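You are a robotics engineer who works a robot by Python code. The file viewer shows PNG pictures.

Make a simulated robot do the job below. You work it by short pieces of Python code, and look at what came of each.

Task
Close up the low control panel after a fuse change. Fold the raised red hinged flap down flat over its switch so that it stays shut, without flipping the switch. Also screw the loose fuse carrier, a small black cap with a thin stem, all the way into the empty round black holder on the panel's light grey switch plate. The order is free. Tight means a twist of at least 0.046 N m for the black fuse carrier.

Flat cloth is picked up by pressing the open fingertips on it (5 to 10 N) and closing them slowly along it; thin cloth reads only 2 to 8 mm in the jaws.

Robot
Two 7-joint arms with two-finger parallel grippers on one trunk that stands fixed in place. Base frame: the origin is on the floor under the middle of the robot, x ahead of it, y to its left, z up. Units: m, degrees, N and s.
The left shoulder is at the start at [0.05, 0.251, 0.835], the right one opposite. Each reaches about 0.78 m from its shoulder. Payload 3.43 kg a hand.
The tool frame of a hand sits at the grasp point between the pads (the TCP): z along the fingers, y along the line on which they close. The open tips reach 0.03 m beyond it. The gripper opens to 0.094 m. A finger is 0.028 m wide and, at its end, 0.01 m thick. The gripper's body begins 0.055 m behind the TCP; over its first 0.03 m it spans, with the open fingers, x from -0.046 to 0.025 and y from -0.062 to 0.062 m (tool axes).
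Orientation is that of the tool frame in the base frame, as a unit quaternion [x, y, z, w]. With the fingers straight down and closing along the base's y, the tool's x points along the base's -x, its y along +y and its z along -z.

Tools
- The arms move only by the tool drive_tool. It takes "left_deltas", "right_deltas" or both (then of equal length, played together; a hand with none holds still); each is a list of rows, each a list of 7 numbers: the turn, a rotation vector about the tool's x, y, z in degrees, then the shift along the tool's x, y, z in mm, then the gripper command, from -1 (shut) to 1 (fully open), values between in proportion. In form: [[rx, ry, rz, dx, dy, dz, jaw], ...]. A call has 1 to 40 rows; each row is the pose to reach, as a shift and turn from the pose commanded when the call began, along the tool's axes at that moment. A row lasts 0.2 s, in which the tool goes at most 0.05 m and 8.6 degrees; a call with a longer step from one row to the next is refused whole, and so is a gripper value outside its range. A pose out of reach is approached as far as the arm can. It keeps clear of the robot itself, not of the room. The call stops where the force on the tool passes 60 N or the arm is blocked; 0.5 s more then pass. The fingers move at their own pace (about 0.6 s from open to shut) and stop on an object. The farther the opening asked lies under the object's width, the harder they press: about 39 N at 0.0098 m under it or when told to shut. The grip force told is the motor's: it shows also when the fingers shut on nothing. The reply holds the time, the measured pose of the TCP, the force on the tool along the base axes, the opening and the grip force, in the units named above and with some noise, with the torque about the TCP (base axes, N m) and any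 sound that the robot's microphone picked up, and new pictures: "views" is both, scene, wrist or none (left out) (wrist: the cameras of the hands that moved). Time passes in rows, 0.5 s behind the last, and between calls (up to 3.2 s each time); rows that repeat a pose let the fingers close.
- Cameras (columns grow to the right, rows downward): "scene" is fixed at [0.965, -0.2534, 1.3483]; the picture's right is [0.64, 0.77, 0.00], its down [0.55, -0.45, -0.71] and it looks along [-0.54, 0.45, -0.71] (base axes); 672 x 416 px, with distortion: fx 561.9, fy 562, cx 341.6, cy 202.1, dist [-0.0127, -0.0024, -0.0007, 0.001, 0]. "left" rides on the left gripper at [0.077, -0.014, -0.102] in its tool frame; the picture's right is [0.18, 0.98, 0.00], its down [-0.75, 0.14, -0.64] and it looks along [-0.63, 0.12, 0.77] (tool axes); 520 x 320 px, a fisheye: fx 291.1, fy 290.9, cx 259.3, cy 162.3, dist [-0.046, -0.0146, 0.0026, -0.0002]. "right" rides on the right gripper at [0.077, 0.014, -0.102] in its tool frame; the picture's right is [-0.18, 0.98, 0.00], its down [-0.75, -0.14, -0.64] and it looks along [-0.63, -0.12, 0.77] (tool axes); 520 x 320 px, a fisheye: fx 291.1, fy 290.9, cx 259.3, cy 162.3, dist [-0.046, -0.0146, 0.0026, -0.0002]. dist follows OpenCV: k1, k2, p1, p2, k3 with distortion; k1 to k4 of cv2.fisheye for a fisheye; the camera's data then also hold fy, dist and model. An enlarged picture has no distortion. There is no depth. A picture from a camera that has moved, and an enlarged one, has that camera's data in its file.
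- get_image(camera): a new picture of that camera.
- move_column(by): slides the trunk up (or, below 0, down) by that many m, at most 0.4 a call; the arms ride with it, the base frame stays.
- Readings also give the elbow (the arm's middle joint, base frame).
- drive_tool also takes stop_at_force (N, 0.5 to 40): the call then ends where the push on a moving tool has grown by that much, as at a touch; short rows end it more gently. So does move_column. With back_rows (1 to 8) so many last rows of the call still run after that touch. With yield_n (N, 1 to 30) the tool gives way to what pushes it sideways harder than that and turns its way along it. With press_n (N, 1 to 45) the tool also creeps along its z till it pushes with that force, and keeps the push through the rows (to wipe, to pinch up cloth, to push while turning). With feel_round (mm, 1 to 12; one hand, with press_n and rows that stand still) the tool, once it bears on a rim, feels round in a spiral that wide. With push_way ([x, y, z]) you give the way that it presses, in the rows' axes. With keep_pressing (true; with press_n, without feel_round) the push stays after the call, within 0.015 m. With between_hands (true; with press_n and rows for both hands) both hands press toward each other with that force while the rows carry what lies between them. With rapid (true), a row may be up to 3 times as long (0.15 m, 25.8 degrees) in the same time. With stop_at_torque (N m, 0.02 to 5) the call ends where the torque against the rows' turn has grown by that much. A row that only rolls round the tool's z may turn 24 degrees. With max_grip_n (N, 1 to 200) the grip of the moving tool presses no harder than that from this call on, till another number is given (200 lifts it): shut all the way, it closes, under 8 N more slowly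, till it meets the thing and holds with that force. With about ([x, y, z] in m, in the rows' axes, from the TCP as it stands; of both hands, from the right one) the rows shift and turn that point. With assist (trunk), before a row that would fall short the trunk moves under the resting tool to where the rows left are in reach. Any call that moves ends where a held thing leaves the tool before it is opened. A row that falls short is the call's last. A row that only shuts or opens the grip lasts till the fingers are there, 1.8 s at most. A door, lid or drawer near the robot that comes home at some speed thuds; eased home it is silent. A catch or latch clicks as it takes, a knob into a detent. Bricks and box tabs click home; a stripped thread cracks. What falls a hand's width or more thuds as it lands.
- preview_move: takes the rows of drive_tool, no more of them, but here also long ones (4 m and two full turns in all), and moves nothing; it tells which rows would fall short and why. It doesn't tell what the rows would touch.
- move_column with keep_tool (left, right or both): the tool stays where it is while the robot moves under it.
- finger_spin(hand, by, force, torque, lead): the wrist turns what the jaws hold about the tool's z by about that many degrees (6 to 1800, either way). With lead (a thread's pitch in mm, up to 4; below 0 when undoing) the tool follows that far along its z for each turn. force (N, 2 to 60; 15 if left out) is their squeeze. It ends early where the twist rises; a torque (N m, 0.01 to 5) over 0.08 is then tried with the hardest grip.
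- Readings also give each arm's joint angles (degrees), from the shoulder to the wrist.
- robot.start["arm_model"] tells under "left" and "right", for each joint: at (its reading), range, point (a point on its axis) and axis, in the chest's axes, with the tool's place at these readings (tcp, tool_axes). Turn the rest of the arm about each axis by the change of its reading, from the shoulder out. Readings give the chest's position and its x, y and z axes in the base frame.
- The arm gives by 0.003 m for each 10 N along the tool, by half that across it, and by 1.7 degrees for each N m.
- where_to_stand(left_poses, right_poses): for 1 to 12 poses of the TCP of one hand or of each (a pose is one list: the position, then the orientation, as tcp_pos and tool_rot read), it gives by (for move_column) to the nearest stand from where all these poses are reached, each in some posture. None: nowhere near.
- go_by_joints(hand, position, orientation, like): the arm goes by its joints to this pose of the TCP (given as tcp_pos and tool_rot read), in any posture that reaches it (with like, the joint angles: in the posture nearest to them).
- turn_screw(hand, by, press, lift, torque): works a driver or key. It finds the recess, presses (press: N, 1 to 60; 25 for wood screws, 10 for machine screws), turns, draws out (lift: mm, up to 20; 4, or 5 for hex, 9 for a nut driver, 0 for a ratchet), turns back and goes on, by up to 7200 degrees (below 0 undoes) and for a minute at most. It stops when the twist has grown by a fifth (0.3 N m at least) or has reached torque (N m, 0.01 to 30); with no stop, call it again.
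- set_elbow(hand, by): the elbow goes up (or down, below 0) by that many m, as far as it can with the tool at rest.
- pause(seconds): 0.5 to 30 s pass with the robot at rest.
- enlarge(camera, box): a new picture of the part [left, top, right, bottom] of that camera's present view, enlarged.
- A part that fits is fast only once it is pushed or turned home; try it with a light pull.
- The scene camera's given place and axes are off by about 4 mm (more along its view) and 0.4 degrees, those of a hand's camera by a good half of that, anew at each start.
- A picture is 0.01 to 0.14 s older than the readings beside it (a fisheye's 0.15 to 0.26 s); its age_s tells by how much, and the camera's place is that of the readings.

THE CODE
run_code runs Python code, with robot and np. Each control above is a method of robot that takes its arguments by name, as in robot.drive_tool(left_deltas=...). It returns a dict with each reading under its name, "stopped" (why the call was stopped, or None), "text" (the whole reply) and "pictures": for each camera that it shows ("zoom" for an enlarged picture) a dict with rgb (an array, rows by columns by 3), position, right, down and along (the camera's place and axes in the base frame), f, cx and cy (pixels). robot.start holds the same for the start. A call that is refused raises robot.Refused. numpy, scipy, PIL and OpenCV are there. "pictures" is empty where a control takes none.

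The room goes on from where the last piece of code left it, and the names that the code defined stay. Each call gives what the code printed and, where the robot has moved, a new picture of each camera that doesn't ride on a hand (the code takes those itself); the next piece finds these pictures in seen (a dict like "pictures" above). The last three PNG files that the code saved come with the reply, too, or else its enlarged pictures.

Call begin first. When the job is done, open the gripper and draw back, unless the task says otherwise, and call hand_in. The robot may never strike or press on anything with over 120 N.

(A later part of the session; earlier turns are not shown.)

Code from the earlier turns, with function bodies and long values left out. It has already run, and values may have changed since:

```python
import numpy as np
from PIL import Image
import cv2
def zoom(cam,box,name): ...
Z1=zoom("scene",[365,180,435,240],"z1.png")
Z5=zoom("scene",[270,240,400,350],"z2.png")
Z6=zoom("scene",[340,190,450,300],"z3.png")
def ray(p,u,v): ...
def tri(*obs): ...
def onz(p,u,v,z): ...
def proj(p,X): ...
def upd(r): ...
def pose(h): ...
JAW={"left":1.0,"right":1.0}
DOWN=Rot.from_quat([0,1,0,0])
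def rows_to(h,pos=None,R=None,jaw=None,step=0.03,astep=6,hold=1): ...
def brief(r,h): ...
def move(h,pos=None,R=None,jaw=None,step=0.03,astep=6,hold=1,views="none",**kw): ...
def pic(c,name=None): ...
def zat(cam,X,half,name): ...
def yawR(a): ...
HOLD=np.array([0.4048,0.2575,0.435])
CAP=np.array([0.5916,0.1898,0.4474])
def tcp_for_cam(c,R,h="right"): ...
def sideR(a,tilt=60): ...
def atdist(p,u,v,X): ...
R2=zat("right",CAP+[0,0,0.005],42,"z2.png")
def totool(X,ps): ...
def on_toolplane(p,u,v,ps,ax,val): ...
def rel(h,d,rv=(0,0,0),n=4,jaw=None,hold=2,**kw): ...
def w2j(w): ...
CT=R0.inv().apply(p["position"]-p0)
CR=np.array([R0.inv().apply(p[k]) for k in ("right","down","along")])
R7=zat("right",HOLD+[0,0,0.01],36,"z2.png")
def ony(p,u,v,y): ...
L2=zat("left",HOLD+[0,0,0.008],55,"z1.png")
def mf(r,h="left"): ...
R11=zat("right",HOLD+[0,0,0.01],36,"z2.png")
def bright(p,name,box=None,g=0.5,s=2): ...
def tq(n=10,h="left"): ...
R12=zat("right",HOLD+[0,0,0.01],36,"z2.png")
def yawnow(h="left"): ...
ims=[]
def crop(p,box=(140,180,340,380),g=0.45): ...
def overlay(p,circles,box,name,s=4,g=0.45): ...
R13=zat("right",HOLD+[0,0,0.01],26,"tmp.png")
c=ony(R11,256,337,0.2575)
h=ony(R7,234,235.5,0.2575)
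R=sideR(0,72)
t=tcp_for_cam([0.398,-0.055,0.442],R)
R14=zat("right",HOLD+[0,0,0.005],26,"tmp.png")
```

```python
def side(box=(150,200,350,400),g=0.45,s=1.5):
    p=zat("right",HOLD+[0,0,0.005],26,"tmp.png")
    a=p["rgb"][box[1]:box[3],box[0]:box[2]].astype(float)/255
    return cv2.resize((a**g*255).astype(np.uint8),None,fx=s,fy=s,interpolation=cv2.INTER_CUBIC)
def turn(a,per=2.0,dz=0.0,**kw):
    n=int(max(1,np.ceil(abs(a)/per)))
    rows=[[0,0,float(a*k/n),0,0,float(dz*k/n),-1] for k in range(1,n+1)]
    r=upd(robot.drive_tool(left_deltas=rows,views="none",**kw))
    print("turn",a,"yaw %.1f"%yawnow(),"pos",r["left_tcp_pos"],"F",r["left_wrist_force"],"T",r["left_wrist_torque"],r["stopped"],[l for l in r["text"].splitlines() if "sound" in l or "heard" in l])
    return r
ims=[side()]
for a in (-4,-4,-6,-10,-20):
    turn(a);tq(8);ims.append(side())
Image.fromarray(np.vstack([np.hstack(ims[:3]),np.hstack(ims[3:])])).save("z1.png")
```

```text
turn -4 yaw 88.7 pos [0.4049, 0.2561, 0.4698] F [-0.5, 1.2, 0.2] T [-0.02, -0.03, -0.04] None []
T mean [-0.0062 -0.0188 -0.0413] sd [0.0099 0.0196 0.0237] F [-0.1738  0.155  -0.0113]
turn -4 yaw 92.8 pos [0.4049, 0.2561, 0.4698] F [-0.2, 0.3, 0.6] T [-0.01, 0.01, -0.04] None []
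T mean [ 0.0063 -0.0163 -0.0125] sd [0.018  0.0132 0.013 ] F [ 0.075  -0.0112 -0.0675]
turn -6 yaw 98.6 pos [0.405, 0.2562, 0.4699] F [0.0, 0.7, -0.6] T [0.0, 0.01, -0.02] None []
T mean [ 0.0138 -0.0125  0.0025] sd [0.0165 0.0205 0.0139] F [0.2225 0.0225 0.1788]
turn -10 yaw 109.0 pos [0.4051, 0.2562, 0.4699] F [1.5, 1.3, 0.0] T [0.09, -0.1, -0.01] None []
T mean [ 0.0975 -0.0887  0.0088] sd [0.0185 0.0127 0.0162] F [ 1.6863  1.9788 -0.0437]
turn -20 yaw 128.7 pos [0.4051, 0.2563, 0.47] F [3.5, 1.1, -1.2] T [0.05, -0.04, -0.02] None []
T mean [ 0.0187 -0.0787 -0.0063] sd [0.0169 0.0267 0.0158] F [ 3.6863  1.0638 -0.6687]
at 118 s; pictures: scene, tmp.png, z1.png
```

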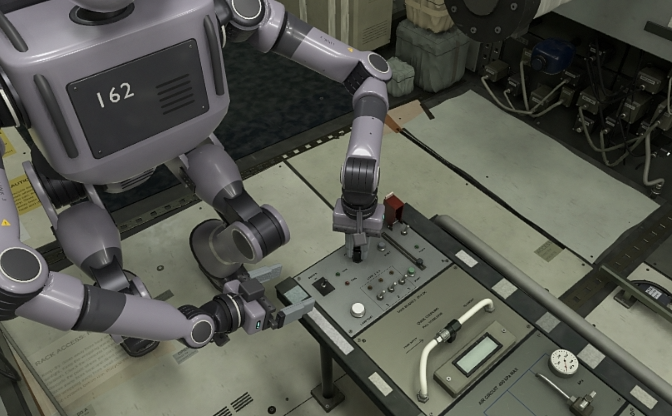

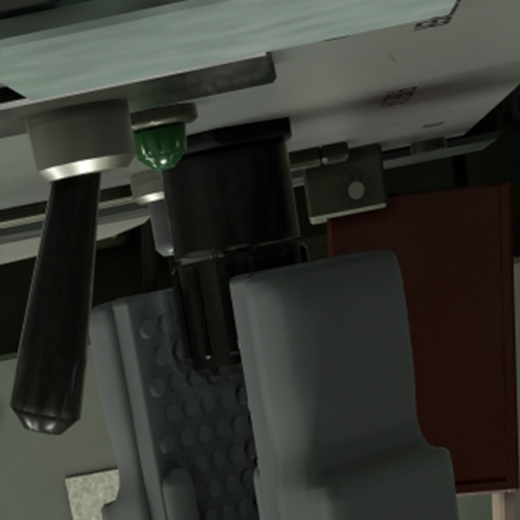

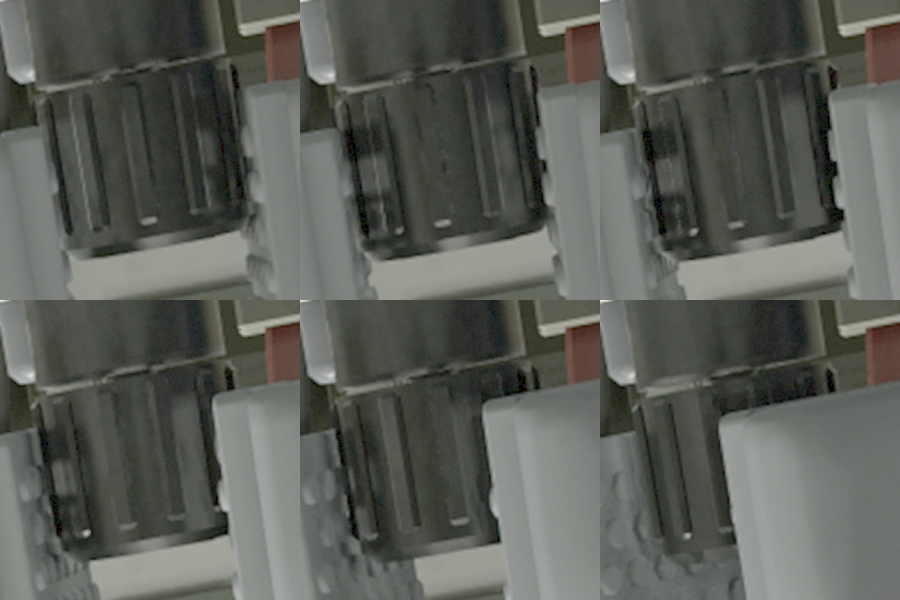

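```python
JAW["left"]=w2j(0.032)
r=upd(robot.drive_tool(left_deltas=[[0,0,0,0,0,0,JAW["left"]]]*3,views="none"));brief(r,"left")
r=rel("left",[0,0,0],rv=(0,0,39),n=5,hold=2)
upd(robot.pause(seconds=0.5))
R15=zat("right",HOLD+[0,0,0.005],26,"tmp.png")
bright(R15,"z3.png",[110,110,410,410],g=0.45,s=3)
L7=zat("left",HOLD+[0,0,0.008],55,"z1.png");L7["pose"]=pose("left")
```

```text
left t 118.7 pos [0.4047 0.2556 0.47  ] z [-0.006  -0.0126 -0.9999] y [-0.778  -0.6282  0.0126] F [-0.3, 0.4, -1.1] T [0.05, 0.02, -0.01] w 0.0317 g 0.0 stopped None
left t 120.2 pos [0.4061 0.257  0.4702] z [-0.     -0.0028 -1.    ] y [-1.      0.0028 -0.    ] F [-0.7, -0.6, -0.1] T [0.01, 0.02, -0.02] w 0.0317 g 0.0 stopped None
at 121 s; pictures: scene, tmp.png, z3.png, z1.png
```

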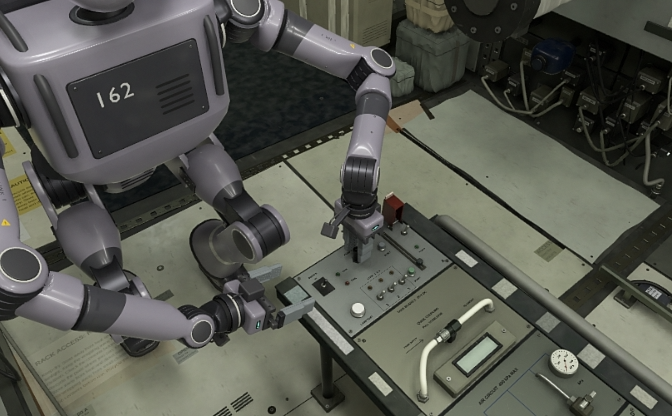

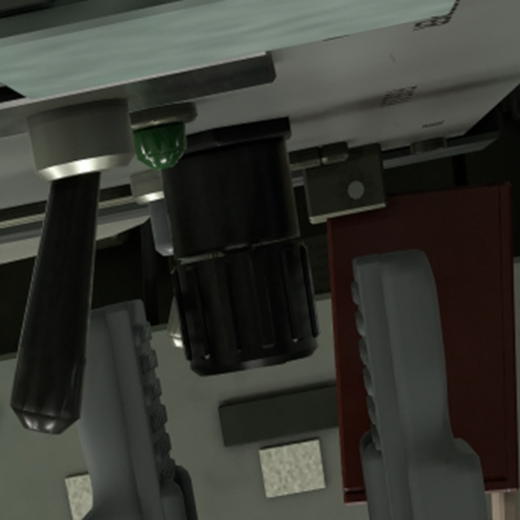

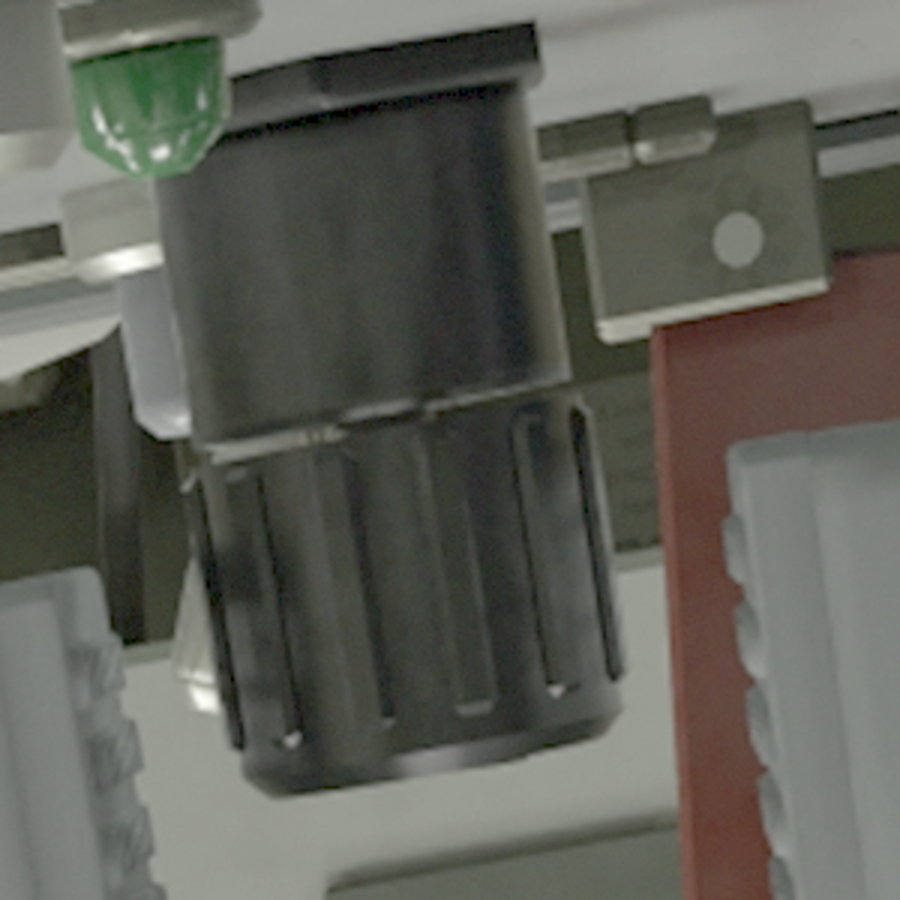

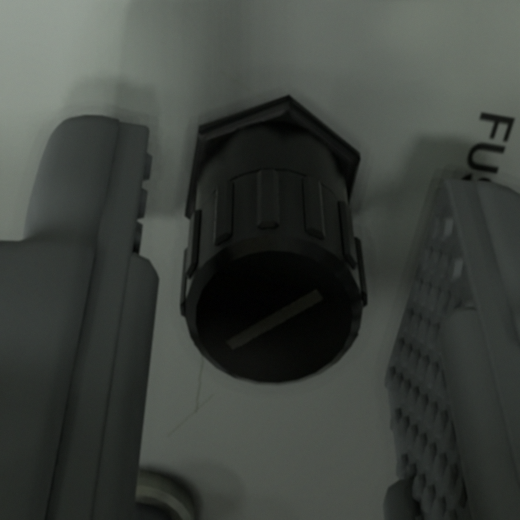

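```python
def camtool(p,u,v,z):
    x=(u-p["cx"])/p["f"]; y=(v-p["cy"])/p["f"]
    d=np.array([x,y,1])@CR
    return CT+d*(z-CT[2])/d[2]
print("cap now",camtool(L7,274,319,0.0167),"fingers",(camtool(L7,148,126,0.03)+camtool(L7,447,179,0.03))/2)
print("cap in hand earlier",camtool(L2,281,392,0.0167))
print("side: cap", ony(R15,254,364,0.2575), "fingers",ony(R15,143,300,0.2435),ony(R15,353,259,0.2435))
r=rel("left",[0,0,0],rv=(0,0,-40),n=5,hold=2)
L8=zat("left",HOLD+[0,0,0.008],55,"z1.png");L8["pose"]=pose("left")
```

```text
cap now [-0.      0.0015  0.0167] fingers [0.0136 0.0018 0.03  ]
cap in hand earlier [-0.0002  0.0023  0.0167]
side: cap [0.4076 0.2575 0.452 ] fingers [0.4213 0.2435 0.4402] [0.3909 0.2435 0.4401]
left t 122.2 pos [0.405  0.2564 0.4693] z [-0.0007 -0.0063 -1.    ] y [-0.7667 -0.642   0.0046] F [-0.3, 0.0, 0.6] T [0.02, -0.03, -0.05] w 0.0317 g 0.0 stopped None
at 122 s; pictures: scene, z1.png
```

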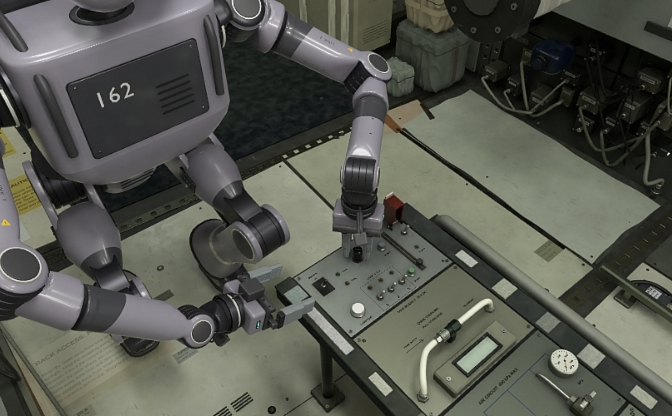

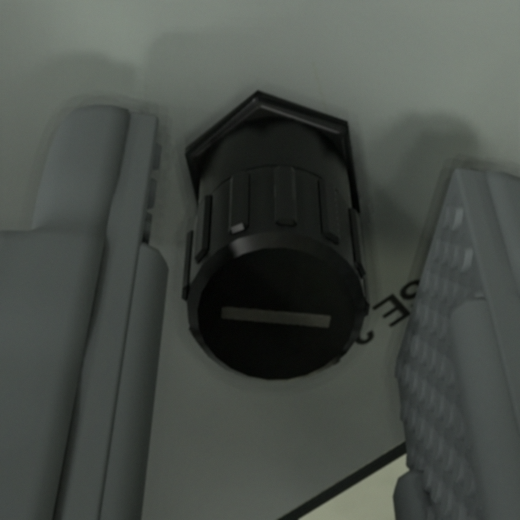

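```python
print("cap now",camtool(L8,275,317,0.0167),"fingers",(camtool(L8,157,115,0.03)+camtool(L8,456,168,0.03))/2)
r=upd(robot.drive_tool(left_deltas=[[0,0,0,0,0,0,-1]]*6,views="none",max_grip_n=7));brief(r,"left")
r=upd(robot.drive_tool(left_deltas=[[0,0,0,0,0,0,-1]]*3,views="none",max_grip_n=11));brief(r,"left")
JAW["left"]=-1
turn(30,per=3,dz=0.3);tq(8)
ims=[side()]
for i in range(12):
    turn(2,per=1,dz=0.02);T=tq(8);ims.append(side())
    if T[2]>0.07: break
ims=ims[-3:]
Image.fromarray(np.hstack(ims)).save("z1.png")
```

```text
cap now [-0.0012  0.0007  0.0167] fingers [0.0136 0.0017 0.03  ]
left t 125.0 pos [0.4054 0.2569 0.4693] z [ 0.001  -0.0027 -1.    ] y [-0.7667 -0.6421  0.001 ] F [2.1, 1.7, 0.1] T [0.02, -0.02, -0.02] w 0.0186 g 9.1 stopped None
left t 125.7 pos [0.4054 0.2569 0.4693] z [ 0.001  -0.0027 -1.    ] y [-0.7667 -0.6421  0.001 ] F [2.0, 2.3, 0.4] T [0.03, -0.02, -0.01] w 0.0186 g 9.6 stopped None
turn 30 yaw 99.8 pos [0.4053, 0.2569, 0.4691] F [-0.3, -1.0, 0.3] T [0.01, -0.02, 0.0] None []
T mean [-0.0012 -0.0012  0.0075] sd [0.022  0.0117 0.0164] F [ 0.1475 -0.1525 -0.0187]
turn 2 yaw 98.0 pos [0.4053, 0.2568, 0.4691] F [-1.6, 0.9, 0.9] T [0.02, 0.07, 0.03] None []
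T mean [0.0238 0.0175 0.0338] sd [0.0245 0.0192 0.0149] F [-2.0525  1.5137  0.3712]
turn 2 yaw 96.0 pos [0.4054, 0.2567, 0.4691] F [-2.5, 1.5, -0.5] T [0.06, 0.04, 0.04] None []
T mean [0.0325 0.0163 0.0187] sd [0.0139 0.0206 0.0176] F [-2.5312  1.4613  0.3612]
turn 2 yaw 94.1 pos [0.4052, 0.2568, 0.4691] F [-1.0, -0.1, -0.3] T [0.01, 0.06, 0.04] None []
T mean [-0.0012 -0.0038  0.0275] sd [0.0136 0.0218 0.0238] F [-0.2963 -0.1362  0.0275]
turn 2 yaw 91.8 pos [0.4052, 0.2568, 0.4691] F [-1.1, 0.0, 1.8] T [0.0, 0.04, 0.04] None []
T mean [0.0063 0.0087 0.0338] sd [0.0212 0.0136 0.0264] F [-0.5875  0.1138  2.485 ]
turn 2 yaw 90.0 pos [0.4051, 0.2568, 0.4691] F [-0.3, 0.3, 2.1] T [0.01, 0.0, 0.05] None []
T mean [-0.005   0.015   0.0412] sd [0.0235 0.02   0.0176] F [-0.3075  0.0812  2.6387]
turn 2 yaw 88.2 pos [0.4051, 0.2568, 0.4691] F [1.7, 0.3, 0.5] T [0.03, 0.0, 0.02] None []
T mean [-0.0075  0.005   0.0238] sd [0.0198 0.0194 0.0206] F [ 0.2188 -0.045  -0.0737]
turn 2 yaw 85.9 pos [0.4052, 0.2567, 0.4691] F [0.0, 0.1, -0.2] T [0.0, -0.03, 0.02] None []
T mean [ 0.0075 -0.0238  0.035 ] sd [0.0217 0.0187 0.0158] F [-0.4937  0.1475 -0.0775]
turn 2 yaw 84.2 pos [0.4051, 0.2566, 0.4691] F [-1.1, 1.1, -0.1] T [0.02, 0.0, 0.08] None []
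T mean [-0.0138  0.0025  0.0612] sd [0.025  0.0228 0.0203] F [-0.0375 -0.3913  0.0713]
turn 2 yaw 81.8 pos [0.4051, 0.2567, 0.4691] F [0.1, -0.3, -0.2] T [-0.02, 0.01, 0.12] None []
T mean [-0.01   -0.0112  0.0638] sd [0.0245 0.0247 0.0212] F [-0.19   -0.12   -0.0075]
turn 2 yaw 79.9 pos [0.405, 0.2566, 0.4691] F [-0.4, 0.2, 0.8] T [0.01, 0.01, 0.09] None []
T mean [-0.0125 -0.0125  0.065 ] sd [0.0185 0.0238 0.0166] F [-0.3838 -0.5012  0.045 ]
turn 2 yaw 78.4 pos [0.405, 0.2565, 0.4691] F [-0.7, -0.2, -0.1] T [-0.01, -0.03, 0.09] None []
T mean [ 0.0012 -0.0025  0.075 ] sd [0.0117 0.0222 0.0255] F [-0.2313 -0.1525  0.0138]
at 184 s; pictures: scene, tmp.png, z1.png
```

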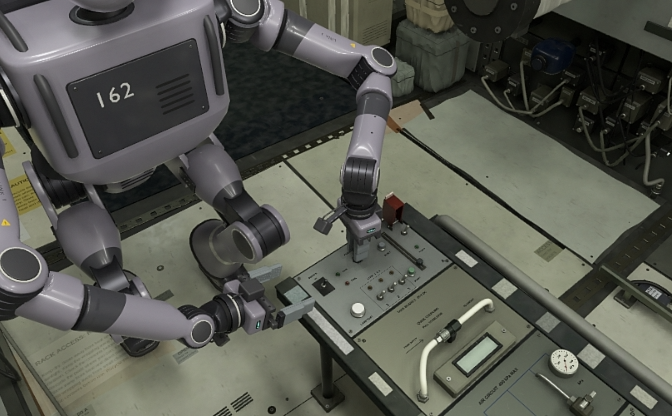

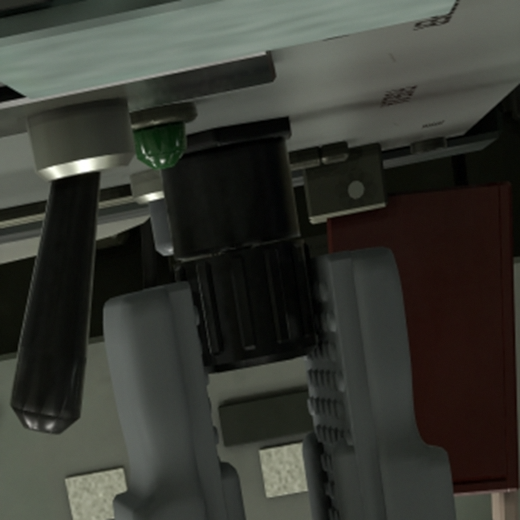

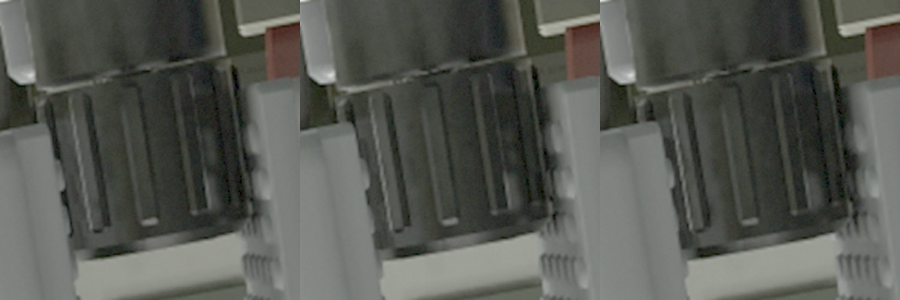

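```python
r=rel("left",[0,0,-1.5],n=3,hold=3);mf(r)
a=side()
r=rel("left",[0,0,1.5],n=3,hold=3);mf(r)
r=upd(robot.drive_tool(left_deltas=[[0,0,0,0,0,0,-1]]*3,views="none",max_grip_n=13));brief(r,"left")
for i in range(4):
    turn(2,per=1);T=tq(12)
    if T[2]>0.075: break
b=side()
Image.fromarray(np.hstack([a,b])).save("z1.png")
```

```text
left t 184.9 pos [0.405  0.2566 0.4691] z [-0.0031 -0.0025 -1.    ] y [-0.9775  0.211   0.0025] F [0.1, -1.1, -6.3] T [-0.01, -0.02, 0.01] w 0.0186 g 9.2 stopped None
   meanF [0.52, -1.04, -5.29] ["left joints allow a turn about the tool's z of: [120.0, -260.0]"]
left t 186.2 pos [0.405  0.2565 0.4691] z [-0.0044 -0.001  -1.    ] y [-0.9775  0.211   0.0041] F [-0.1, 0.5, -0.1] T [-0.04, 0.03, 0.01] w 0.0186 g 9.4 stopped None
   meanF [-0.55, 0.06, 0.05] ["left joints allow a turn about the tool's z of: [120.0, -260.0]"]
left t 186.9 pos [0.405  0.2565 0.4691] z [-0.0044 -0.001  -1.    ] y [-0.9775  0.211   0.0041] F [-0.4, -0.4, -0.3] T [0.02, 0.01, 0.01] w 0.0187 g 11.6 stopped None
turn 2 yaw 76.1 pos [0.4049, 0.2564, 0.4691] F [0.4, 0.6, 0.8] T [0.0, -0.01, 0.08] None []
T mean [-0.0108  0.0058  0.0767] sd [0.018  0.0161 0.018 ] F [-0.2275 -0.4258  0.0558]
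at 194 s; pictures: scene, tmp.png, z1.png
```

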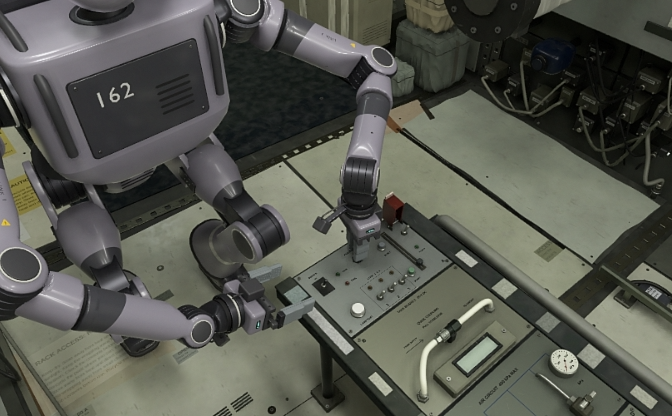

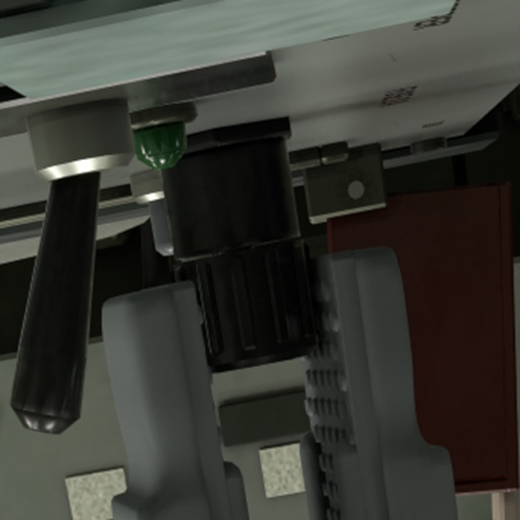

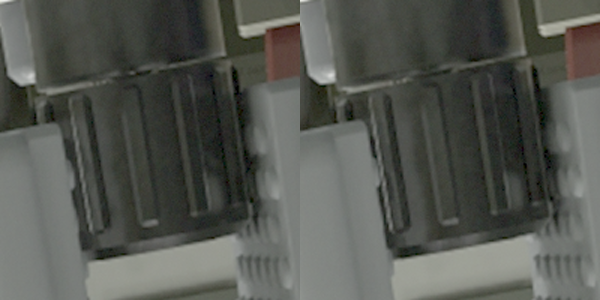

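```python
JAW["left"]=w2j(0.036)
r=upd(robot.drive_tool(left_deltas=[[0,0,0,0,0,0,JAW["left"]]]*3,views="none"));brief(r,"left")
r=rel("left",[0,0,-40],n=5,hold=2)
R16=zat("right",HOLD+[0,0,0.005],26,"tmp.png")
bright(R16,"z3.png",[110,110,410,410],g=0.45,s=3)
R17=zat("right",[0.39,0.382,0.455],32,"tmp.png")
Image.fromarray(cv2.resize(((R17["rgb"]/255.)**0.6*255).astype(np.uint8),None,fx=2,fy=2,interpolation=cv2.INTER_CUBIC)).save("z2.png")
L9=zat("left",HOLD+[0,0,0.008],50,"z1.png")
```

```text
left t 194.7 pos [0.4049 0.2564 0.4691] z [-0.0032 -0.0025 -1.    ] y [-0.97    0.2429  0.0025] F [0.9, -0.4, 0.5] T [0.04, -0.02, 0.02] w 0.0359 g 0.1 stopped None
left t 196.2 pos [0.4053 0.2581 0.5088] z [-0.0032 -0.0025 -1.    ] y [-0.9704  0.2414  0.0025] F [0.3, 0.2, -0.2] T [0.01, 0.0, 0.01] w 0.0359 g 0.1 stopped None
at 196 s; pictures: scene, tmp.png, z2.png, z1.png
```

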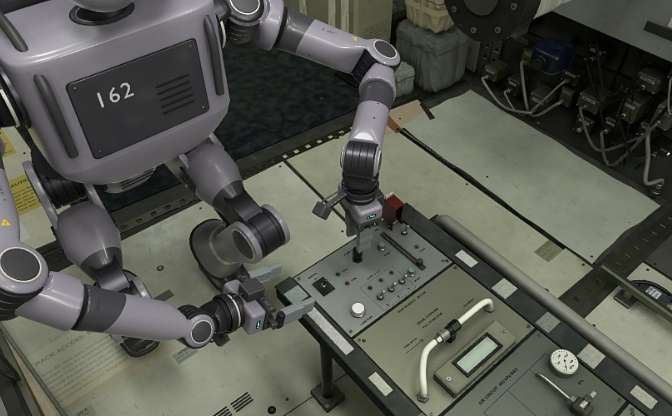

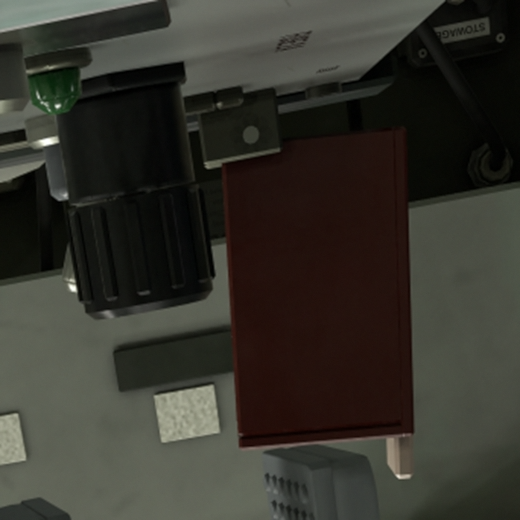

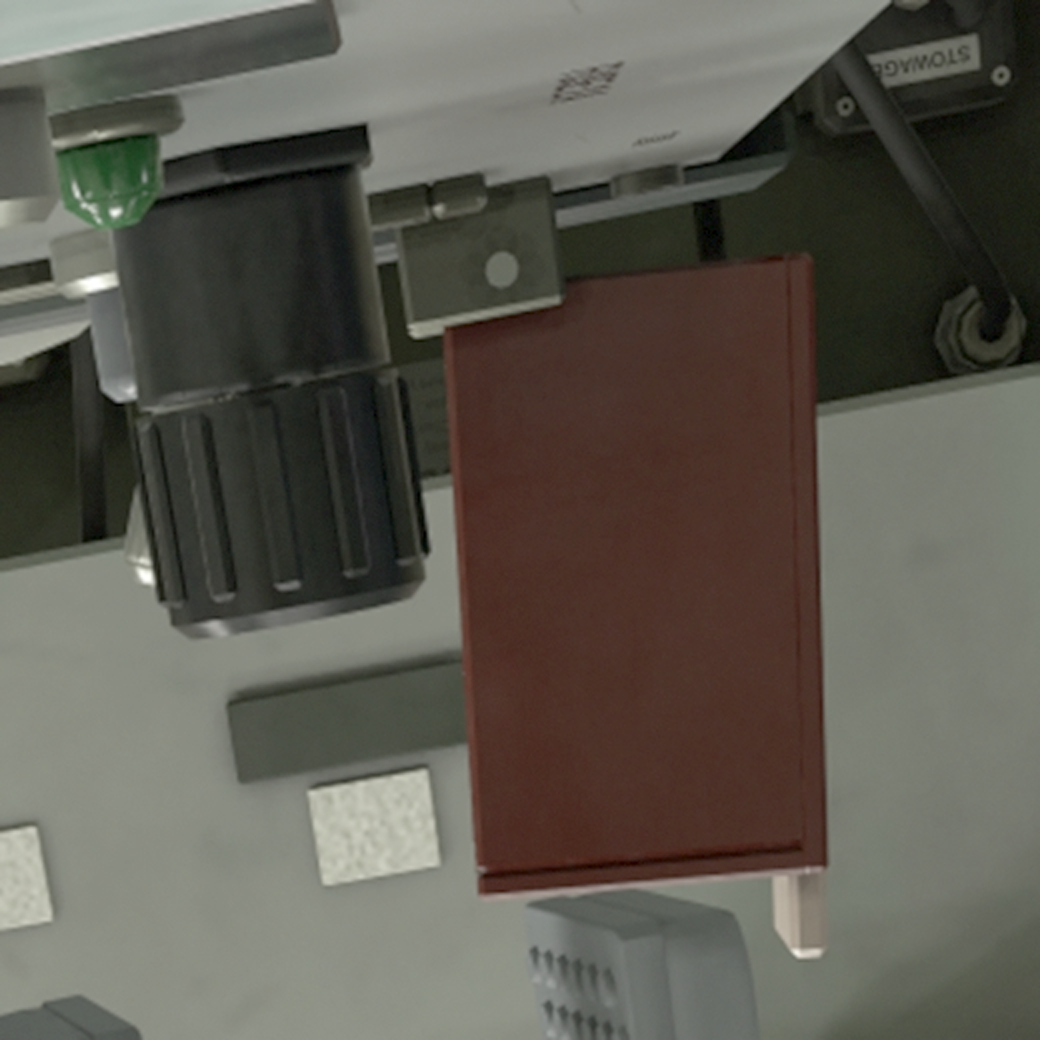

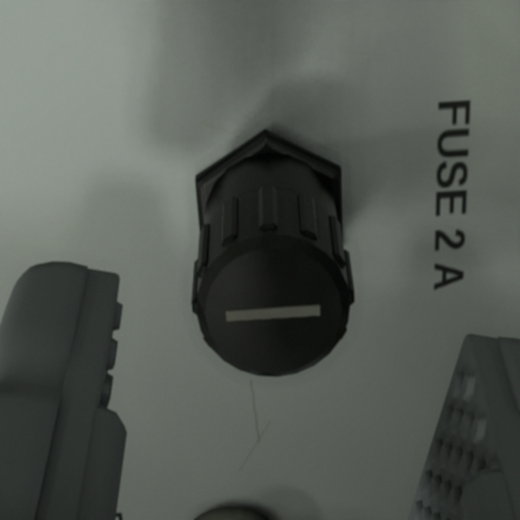

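```python
for n,uv,y in [("pin",(251,135),0.367),("backlow",(408,127),0.370),("backtop",(413,433),0.370),("fronttop",(240,446),0.370),("frontlow",(223,164),0.370),("tabtip",(406,478),0.373)]:
    print(n,ony(R17,*uv,y))
print("pin tri",tri((R17,251,135),(Z1,254,324)))
move("left",[0.405,0.258,0.57])
move("left",[0.43,0.382,0.57],yawR(180),astep=8,hold=3)
upd(robot.pause(seconds=0.5))
F1=zat("left",[0.39,0.382,0.46],70,"z1.png")
pic("left","left.png")
R=sideR(0,66); t=tcp_for_cam([0.385,-0.04,0.50],R);print(t)
move("right",t,R,step=0.015,astep=3,hold=3)
R18=zat("right",[0.405,0.382,0.455],36,"z2.png")
```

```text
pin [0.3866 0.367  0.4272]
backlow [0.3558 0.37   0.4311]
backtop [0.3615 0.37   0.4895]
fronttop [0.3975 0.37   0.486 ]
frontlow [0.3928 0.37   0.4313]
tabtip [0.3638 0.373  0.4988]
pin tri (array([0.386 , 0.3622, 0.4278]), [0.87, 0.87])
left t 197.4 pos [0.4057 0.2582 0.5705] z [-0.0032 -0.0025 -1.    ] y [-0.97    0.2429  0.0025] F [0.1, -0.1, 0.5] T [0.03, 0.02, 0.01] w 0.0359 g 0.1 stopped None
left t 200.9 pos [0.4287 0.3819 0.5682] z [ 0.  0. -1.] y [ 0. -1.  0.] F [0.9, 0.2, -0.3] T [0.02, -0.01, 0.01] w 0.0359 g 0.1 stopped None
[0.399  0.0845 0.5289]
right t 202.9 pos [0.3985 0.0827 0.529 ] z [ 0.      0.916  -0.4012] y [-1.  0.  0.] F [-0.5, 0.4, 0.4] T [0.05, -0.02, 0.01] w 0.094 g 0.0 stopped None
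at 203 s; pictures: scene, z1.png, left.png, z2.png
```

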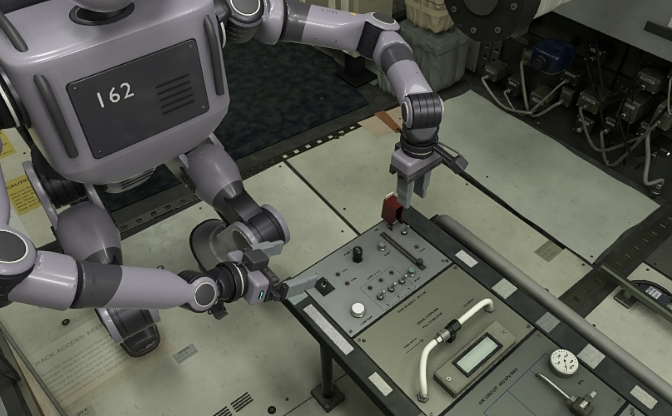

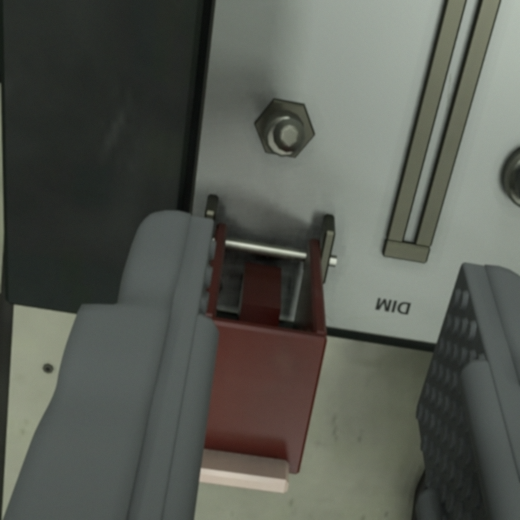

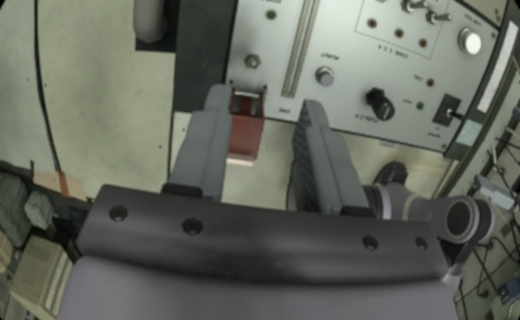

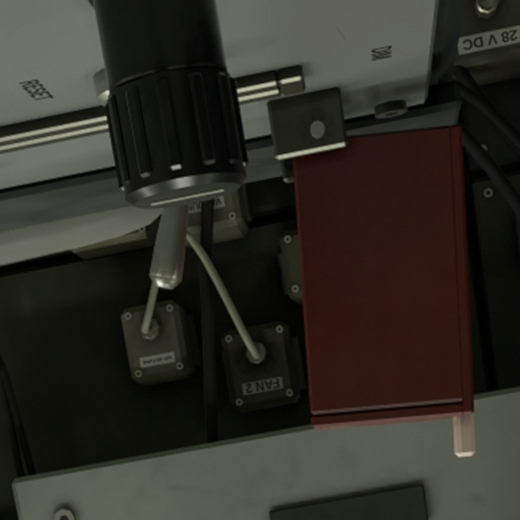

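```python
print(onz(F1,212,205,0.432),onz(F1,328,225,0.432),onz(F1,284,128,0.42),onz(F1,288,134,0.449))
print("switch tip side",ony(R18,166,282,0.38), "pin",ony(R18,318,129,0.364))
SW0=ony(R18,166,282,0.38)
HX,HZ=0.3855,0.4268
YF=(onz(F1,212,205,0.432)[1]+onz(F1,328,225,0.432)[1])/2+0.0025;print(YF)
def tcp_arc(th,u=0.049,n=0.031):
    t=np.radians(th)
    return np.array([HX+u*np.cos(t)-n*np.sin(t)-0.0135,YF,HZ+u*np.sin(t)+n*np.cos(t)+0.03])
s=tcp_arc(84.4)-[0.010,0,0];print(s)
move("left",[s[0],YF,0.57],yawR(180),jaw=-1,max_grip_n=15)
move("left",s,yawR(180),step=0.012,hold=3,stop_at_force=5)
R19=zat("right",[0.395,0.382,0.465],42,"z2.png")
F2=zat("left",[0.37,0.382,0.48],80,"z1.png")
```

```text
[0.395  0.3982 0.432 ] [0.395  0.3675 0.432 ] [0.4138 0.3827 0.42  ] [0.4231 0.3828 0.449 ]
switch tip side [0.4271 0.38   0.4506] pin [0.3876 0.364  0.4282]
0.38535804232874604
[0.3359 0.3854 0.5086]
left t 204.4 pos [0.3362 0.3838 0.5706] z [-0.002 -0.002 -1.   ] y [-0.002 -1.     0.002] F [0.1, 0.3, -0.2] T [-0.01, 0.0, 0.02] w 0.0113 g 0.1 stopped None
left t 207.6 pos [0.3373 0.3869 0.5086] z [-0.002 -0.002 -1.   ] y [-0.002 -1.     0.002] F [-0.6, 0.5, 0.6] T [0.03, -0.02, 0.0] w 0.0002 g 2.6 stopped None
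at 208 s; pictures: scene, z2.png, z1.png
```

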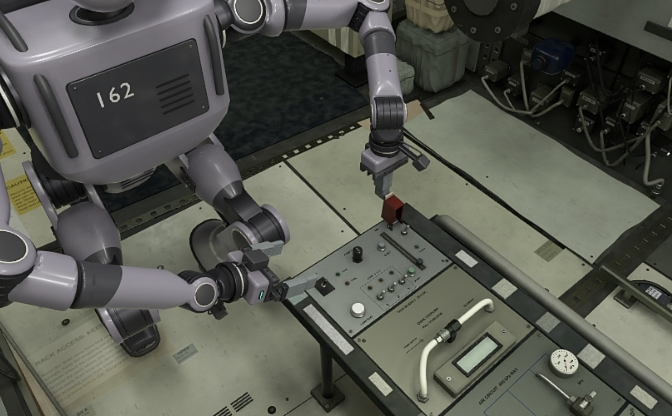

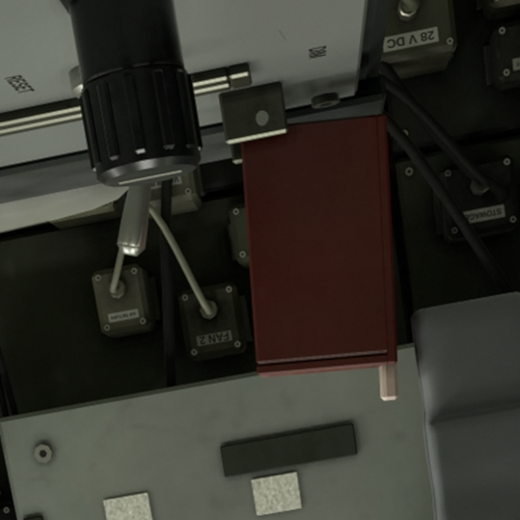

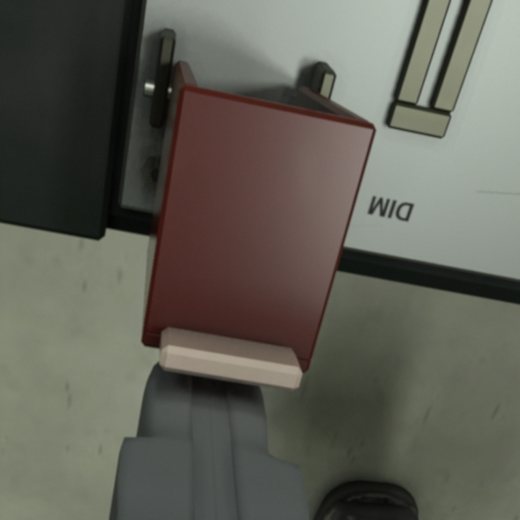

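```python
YF=0.3835
def path(h,pts,hold=2,**kw):
    p0,R0=pose(h)
    rows=[[0,0,0,*[float(x) for x in R0.inv().apply(np.array(p)-p0)*1000],JAW[h]] for p in pts]
    rows+=[rows[-1]]*hold
    r=upd(robot.drive_tool(**{h+"_deltas":rows},views="none",**kw));brief(r,h);mf(r,h);return r
pts=[tcp_arc(84.4)-[0.008,0,0],tcp_arc(84.4)-[0.004,0,0]]+[tcp_arc(t) for t in np.arange(84,49,-3)]
r=path("left",pts,stop_at_force=8)
R20=zat("right",[0.405,0.382,0.465],42,"z2.png")
F3=zat("left",[0.40,0.382,0.47],80,"z1.png")
```

```text
left t 211.0 pos [0.3774 0.3829 0.5167] z [-0.002 -0.002 -1.   ] y [-0.002 -1.     0.002] F [-0.5, 0.4, 1.5] T [-0.01, 0.01, 0.0] w 0.0002 g 2.5 stopped None
   meanF [-0.38, 0.31, 0.21] ["left joints allow a turn about the tool's z of: [200.0, -140.0]"]
at 211 s; pictures: scene, z2.png, z1.png
```

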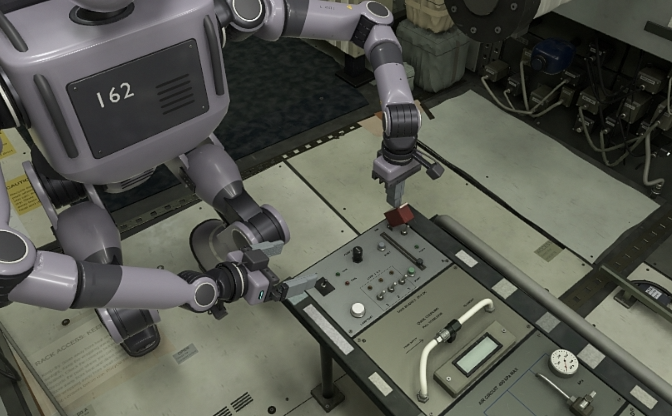

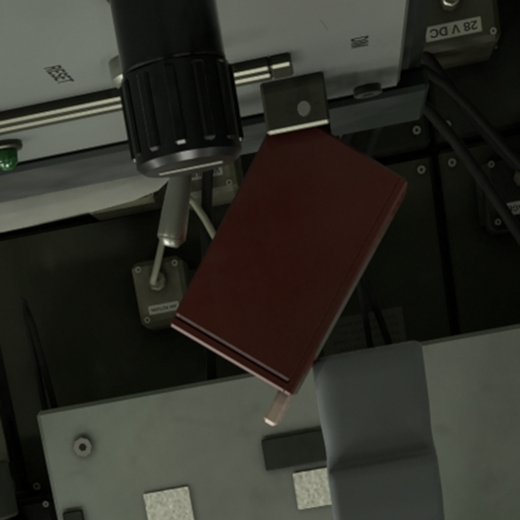

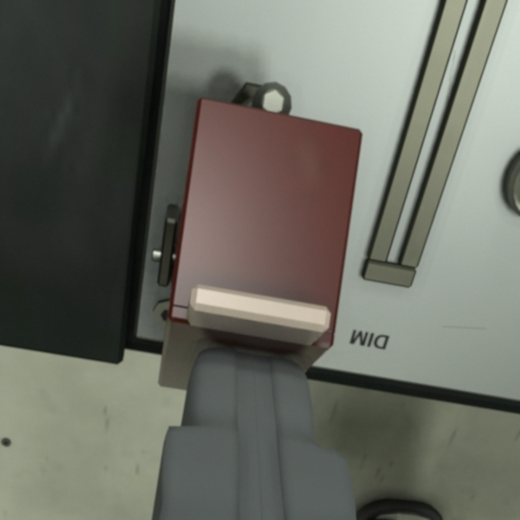

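```python
pts=[tcp_arc(t) for t in np.arange(48,7,-2.5)]
r=path("left",pts,stop_at_force=5)
R21=zat("right",[0.415,0.382,0.455],42,"z2.png")
F4=zat("left",[0.43,0.382,0.45],80,"z1.png")
```

```text
left t 215.0 pos [0.4166 0.3838 0.4937] z [-0.002 -0.002 -1.   ] y [-0.002 -1.     0.002] F [0.3, 0.0, 0.0] T [-0.01, -0.02, 0.0] w 0.0002 g 2.6 stopped None
   meanF [0.11, -0.32, 0.1] ["left joints allow a turn about the tool's z of: [200.0, -170.0]", 'heard: click']
at 215 s; pictures: scene, z2.png, z1.png
```

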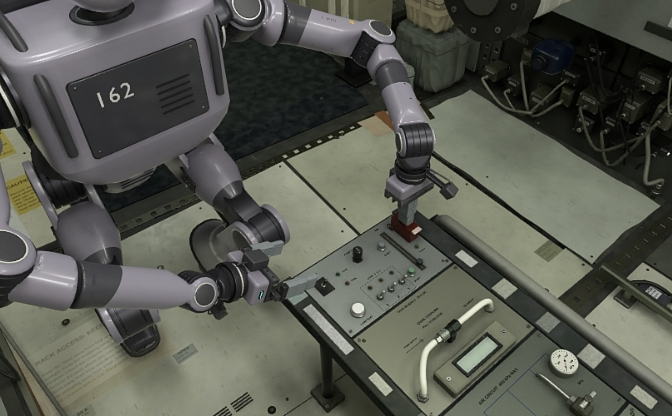

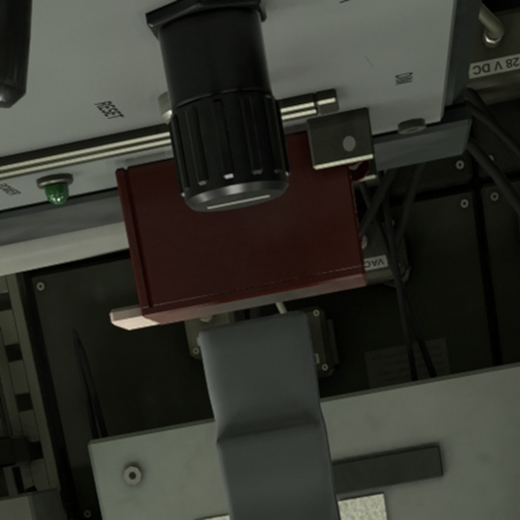

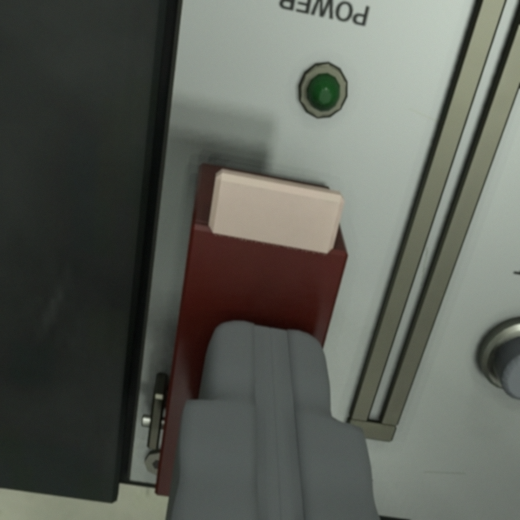

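```python
a,b=ony(R21,143,309,0.370),ony(R21,365,273,0.370);print(a,b,np.degrees(np.arctan2(a[2]-b[2],a[0]-b[0])))
r=rel("left",[2,0,8],n=12,hold=2,stop_at_force=3);mf(r)
r=upd(robot.pause(seconds=0.5));mf(r)
R22=zat("right",[0.415,0.382,0.455],42,"z1.png")
r=rel("left",[0,0,-50],n=6,hold=2);mf(r)
r=upd(robot.pause(seconds=3));mf(r)
R23=zat("right",[0.415,0.382,0.455],42,"z2.png")
```

```text
[0.4476 0.37   0.4567] [0.3885 0.37   0.4583] -1.5312444432656196
left t 217.3 pos [0.4179 0.3834 0.4888] z [-0.002 -0.002 -1.   ] y [-0.002 -1.     0.002] F [1.2, -0.9, -0.3] T [0.0, 0.03, 0.01] w 0.0002 g 2.2 stopped stopped in row 9 (left hand): the force on the tool changed by as much as was asked; the commanded pose now lies on the row's line, as far along as the tool got
   meanF None ["left joints allow a turn about the tool's z of: [200.0, -180.0]", "stopped in row 9 (left hand): the force on the tool changed by as much as was asked; the commanded pose now lies on the row's line, as far along as the tool got"]
   meanF [-0.29, -0.21, -0.18] []
left t 219.4 pos [0.4175 0.384  0.5388] z [-0.002 -0.002 -1.   ] y [-0.002 -1.     0.002] F [0.1, -0.6, -0.3] T [0.0, 0.0, -0.01] w 0.0002 g 2.8 stopped None
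   meanF [-0.15, 0.05, 0.3] ["left joints allow a turn about the tool's z of: [200.0, -160.0]"]
   meanF [0.01, -0.07, -0.05] []
at 222 s; pictures: scene, z1.png, z2.png
```

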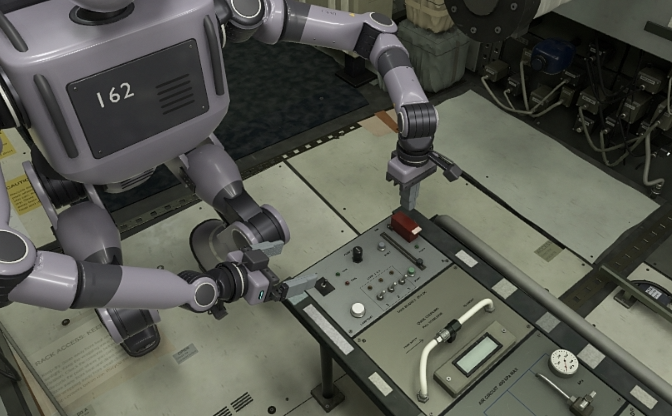

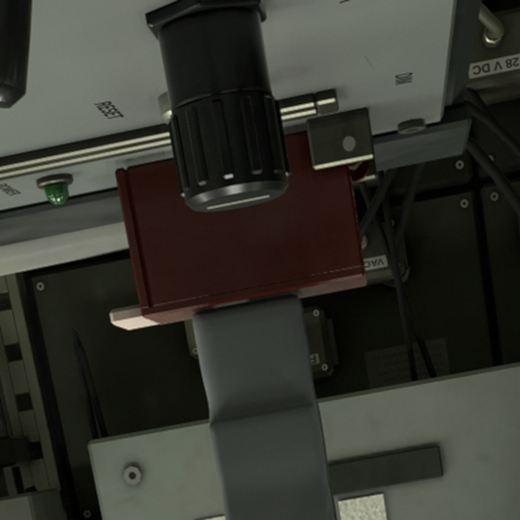

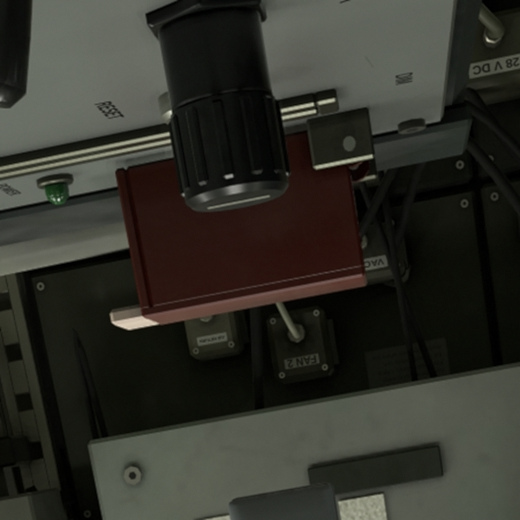

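```python
move("left",[0.40,0.384,0.66],yawR(180),jaw=1,max_grip_n=200)
move("left",[0.30,0.40,0.72],yawR(90),astep=8)
p,R=pose("right")
move("right",p+[0,-0.08,0.10],R)
print(robot.preview_move(right_deltas=rows_to("right",[0.40,-0.10,0.74],DOWN,astep=7))["text"])
move("right",[0.40,-0.10,0.74],DOWN,astep=7)
r=upd(robot.pause(seconds=3));mf(r)
E5=zoom("scene",[270,240,400,350],"tmp.png")
E6=zoom("scene",[340,190,450,300],"tmp.png")
Image.fromarray(np.vstack([np.hstack([Z5["rgb"],E5["rgb"]]),np.hstack([Z6["rgb"],E6["rgb"]])])).save("z1.png")
E2=zoom("scene",[340,205,440,275],"z2.png")
```

```text
left t 223.8 pos [0.3992 0.3828 0.6582] z [ 0.006  0.004 -1.   ] y [ 0.006 -1.    -0.004] F [-0.4, 0.3, 0.6] T [-0.04, 0.02, 0.01] w 0.0936 g 0.0 stopped None
left t 226.6 pos [0.3011 0.4017 0.7231] z [-0.0014  0.0042 -1.    ] y [-1.      0.0028  0.0014] F [0.1, -0.9, 0.0] T [0.0, -0.03, -0.05] w 0.0936 g 0.2 stopped None
right t 228.0 pos [0.3997 0.0027 0.6294] z [ 0.0024  0.916  -0.4012] y [-1.      0.0015 -0.0024] F [-1.1, 0.1, -1.0] T [-0.01, 0.04, 0.01] w 0.094 g 0.0 stopped None
every row is in reach
right t 231.8 pos [ 0.3987 -0.0989  0.74  ] z [-0.002  0.004 -1.   ] y [-0.004  1.     0.004] F [0.0, -0.4, 0.2] T [0.02, -0.02, 0.0] w 0.094 g 0.0 stopped None
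   meanF [-0.03, -0.11, 0.01] []
at 235 s; pictures: scene, tmp.png, z1.png, z2.png
```

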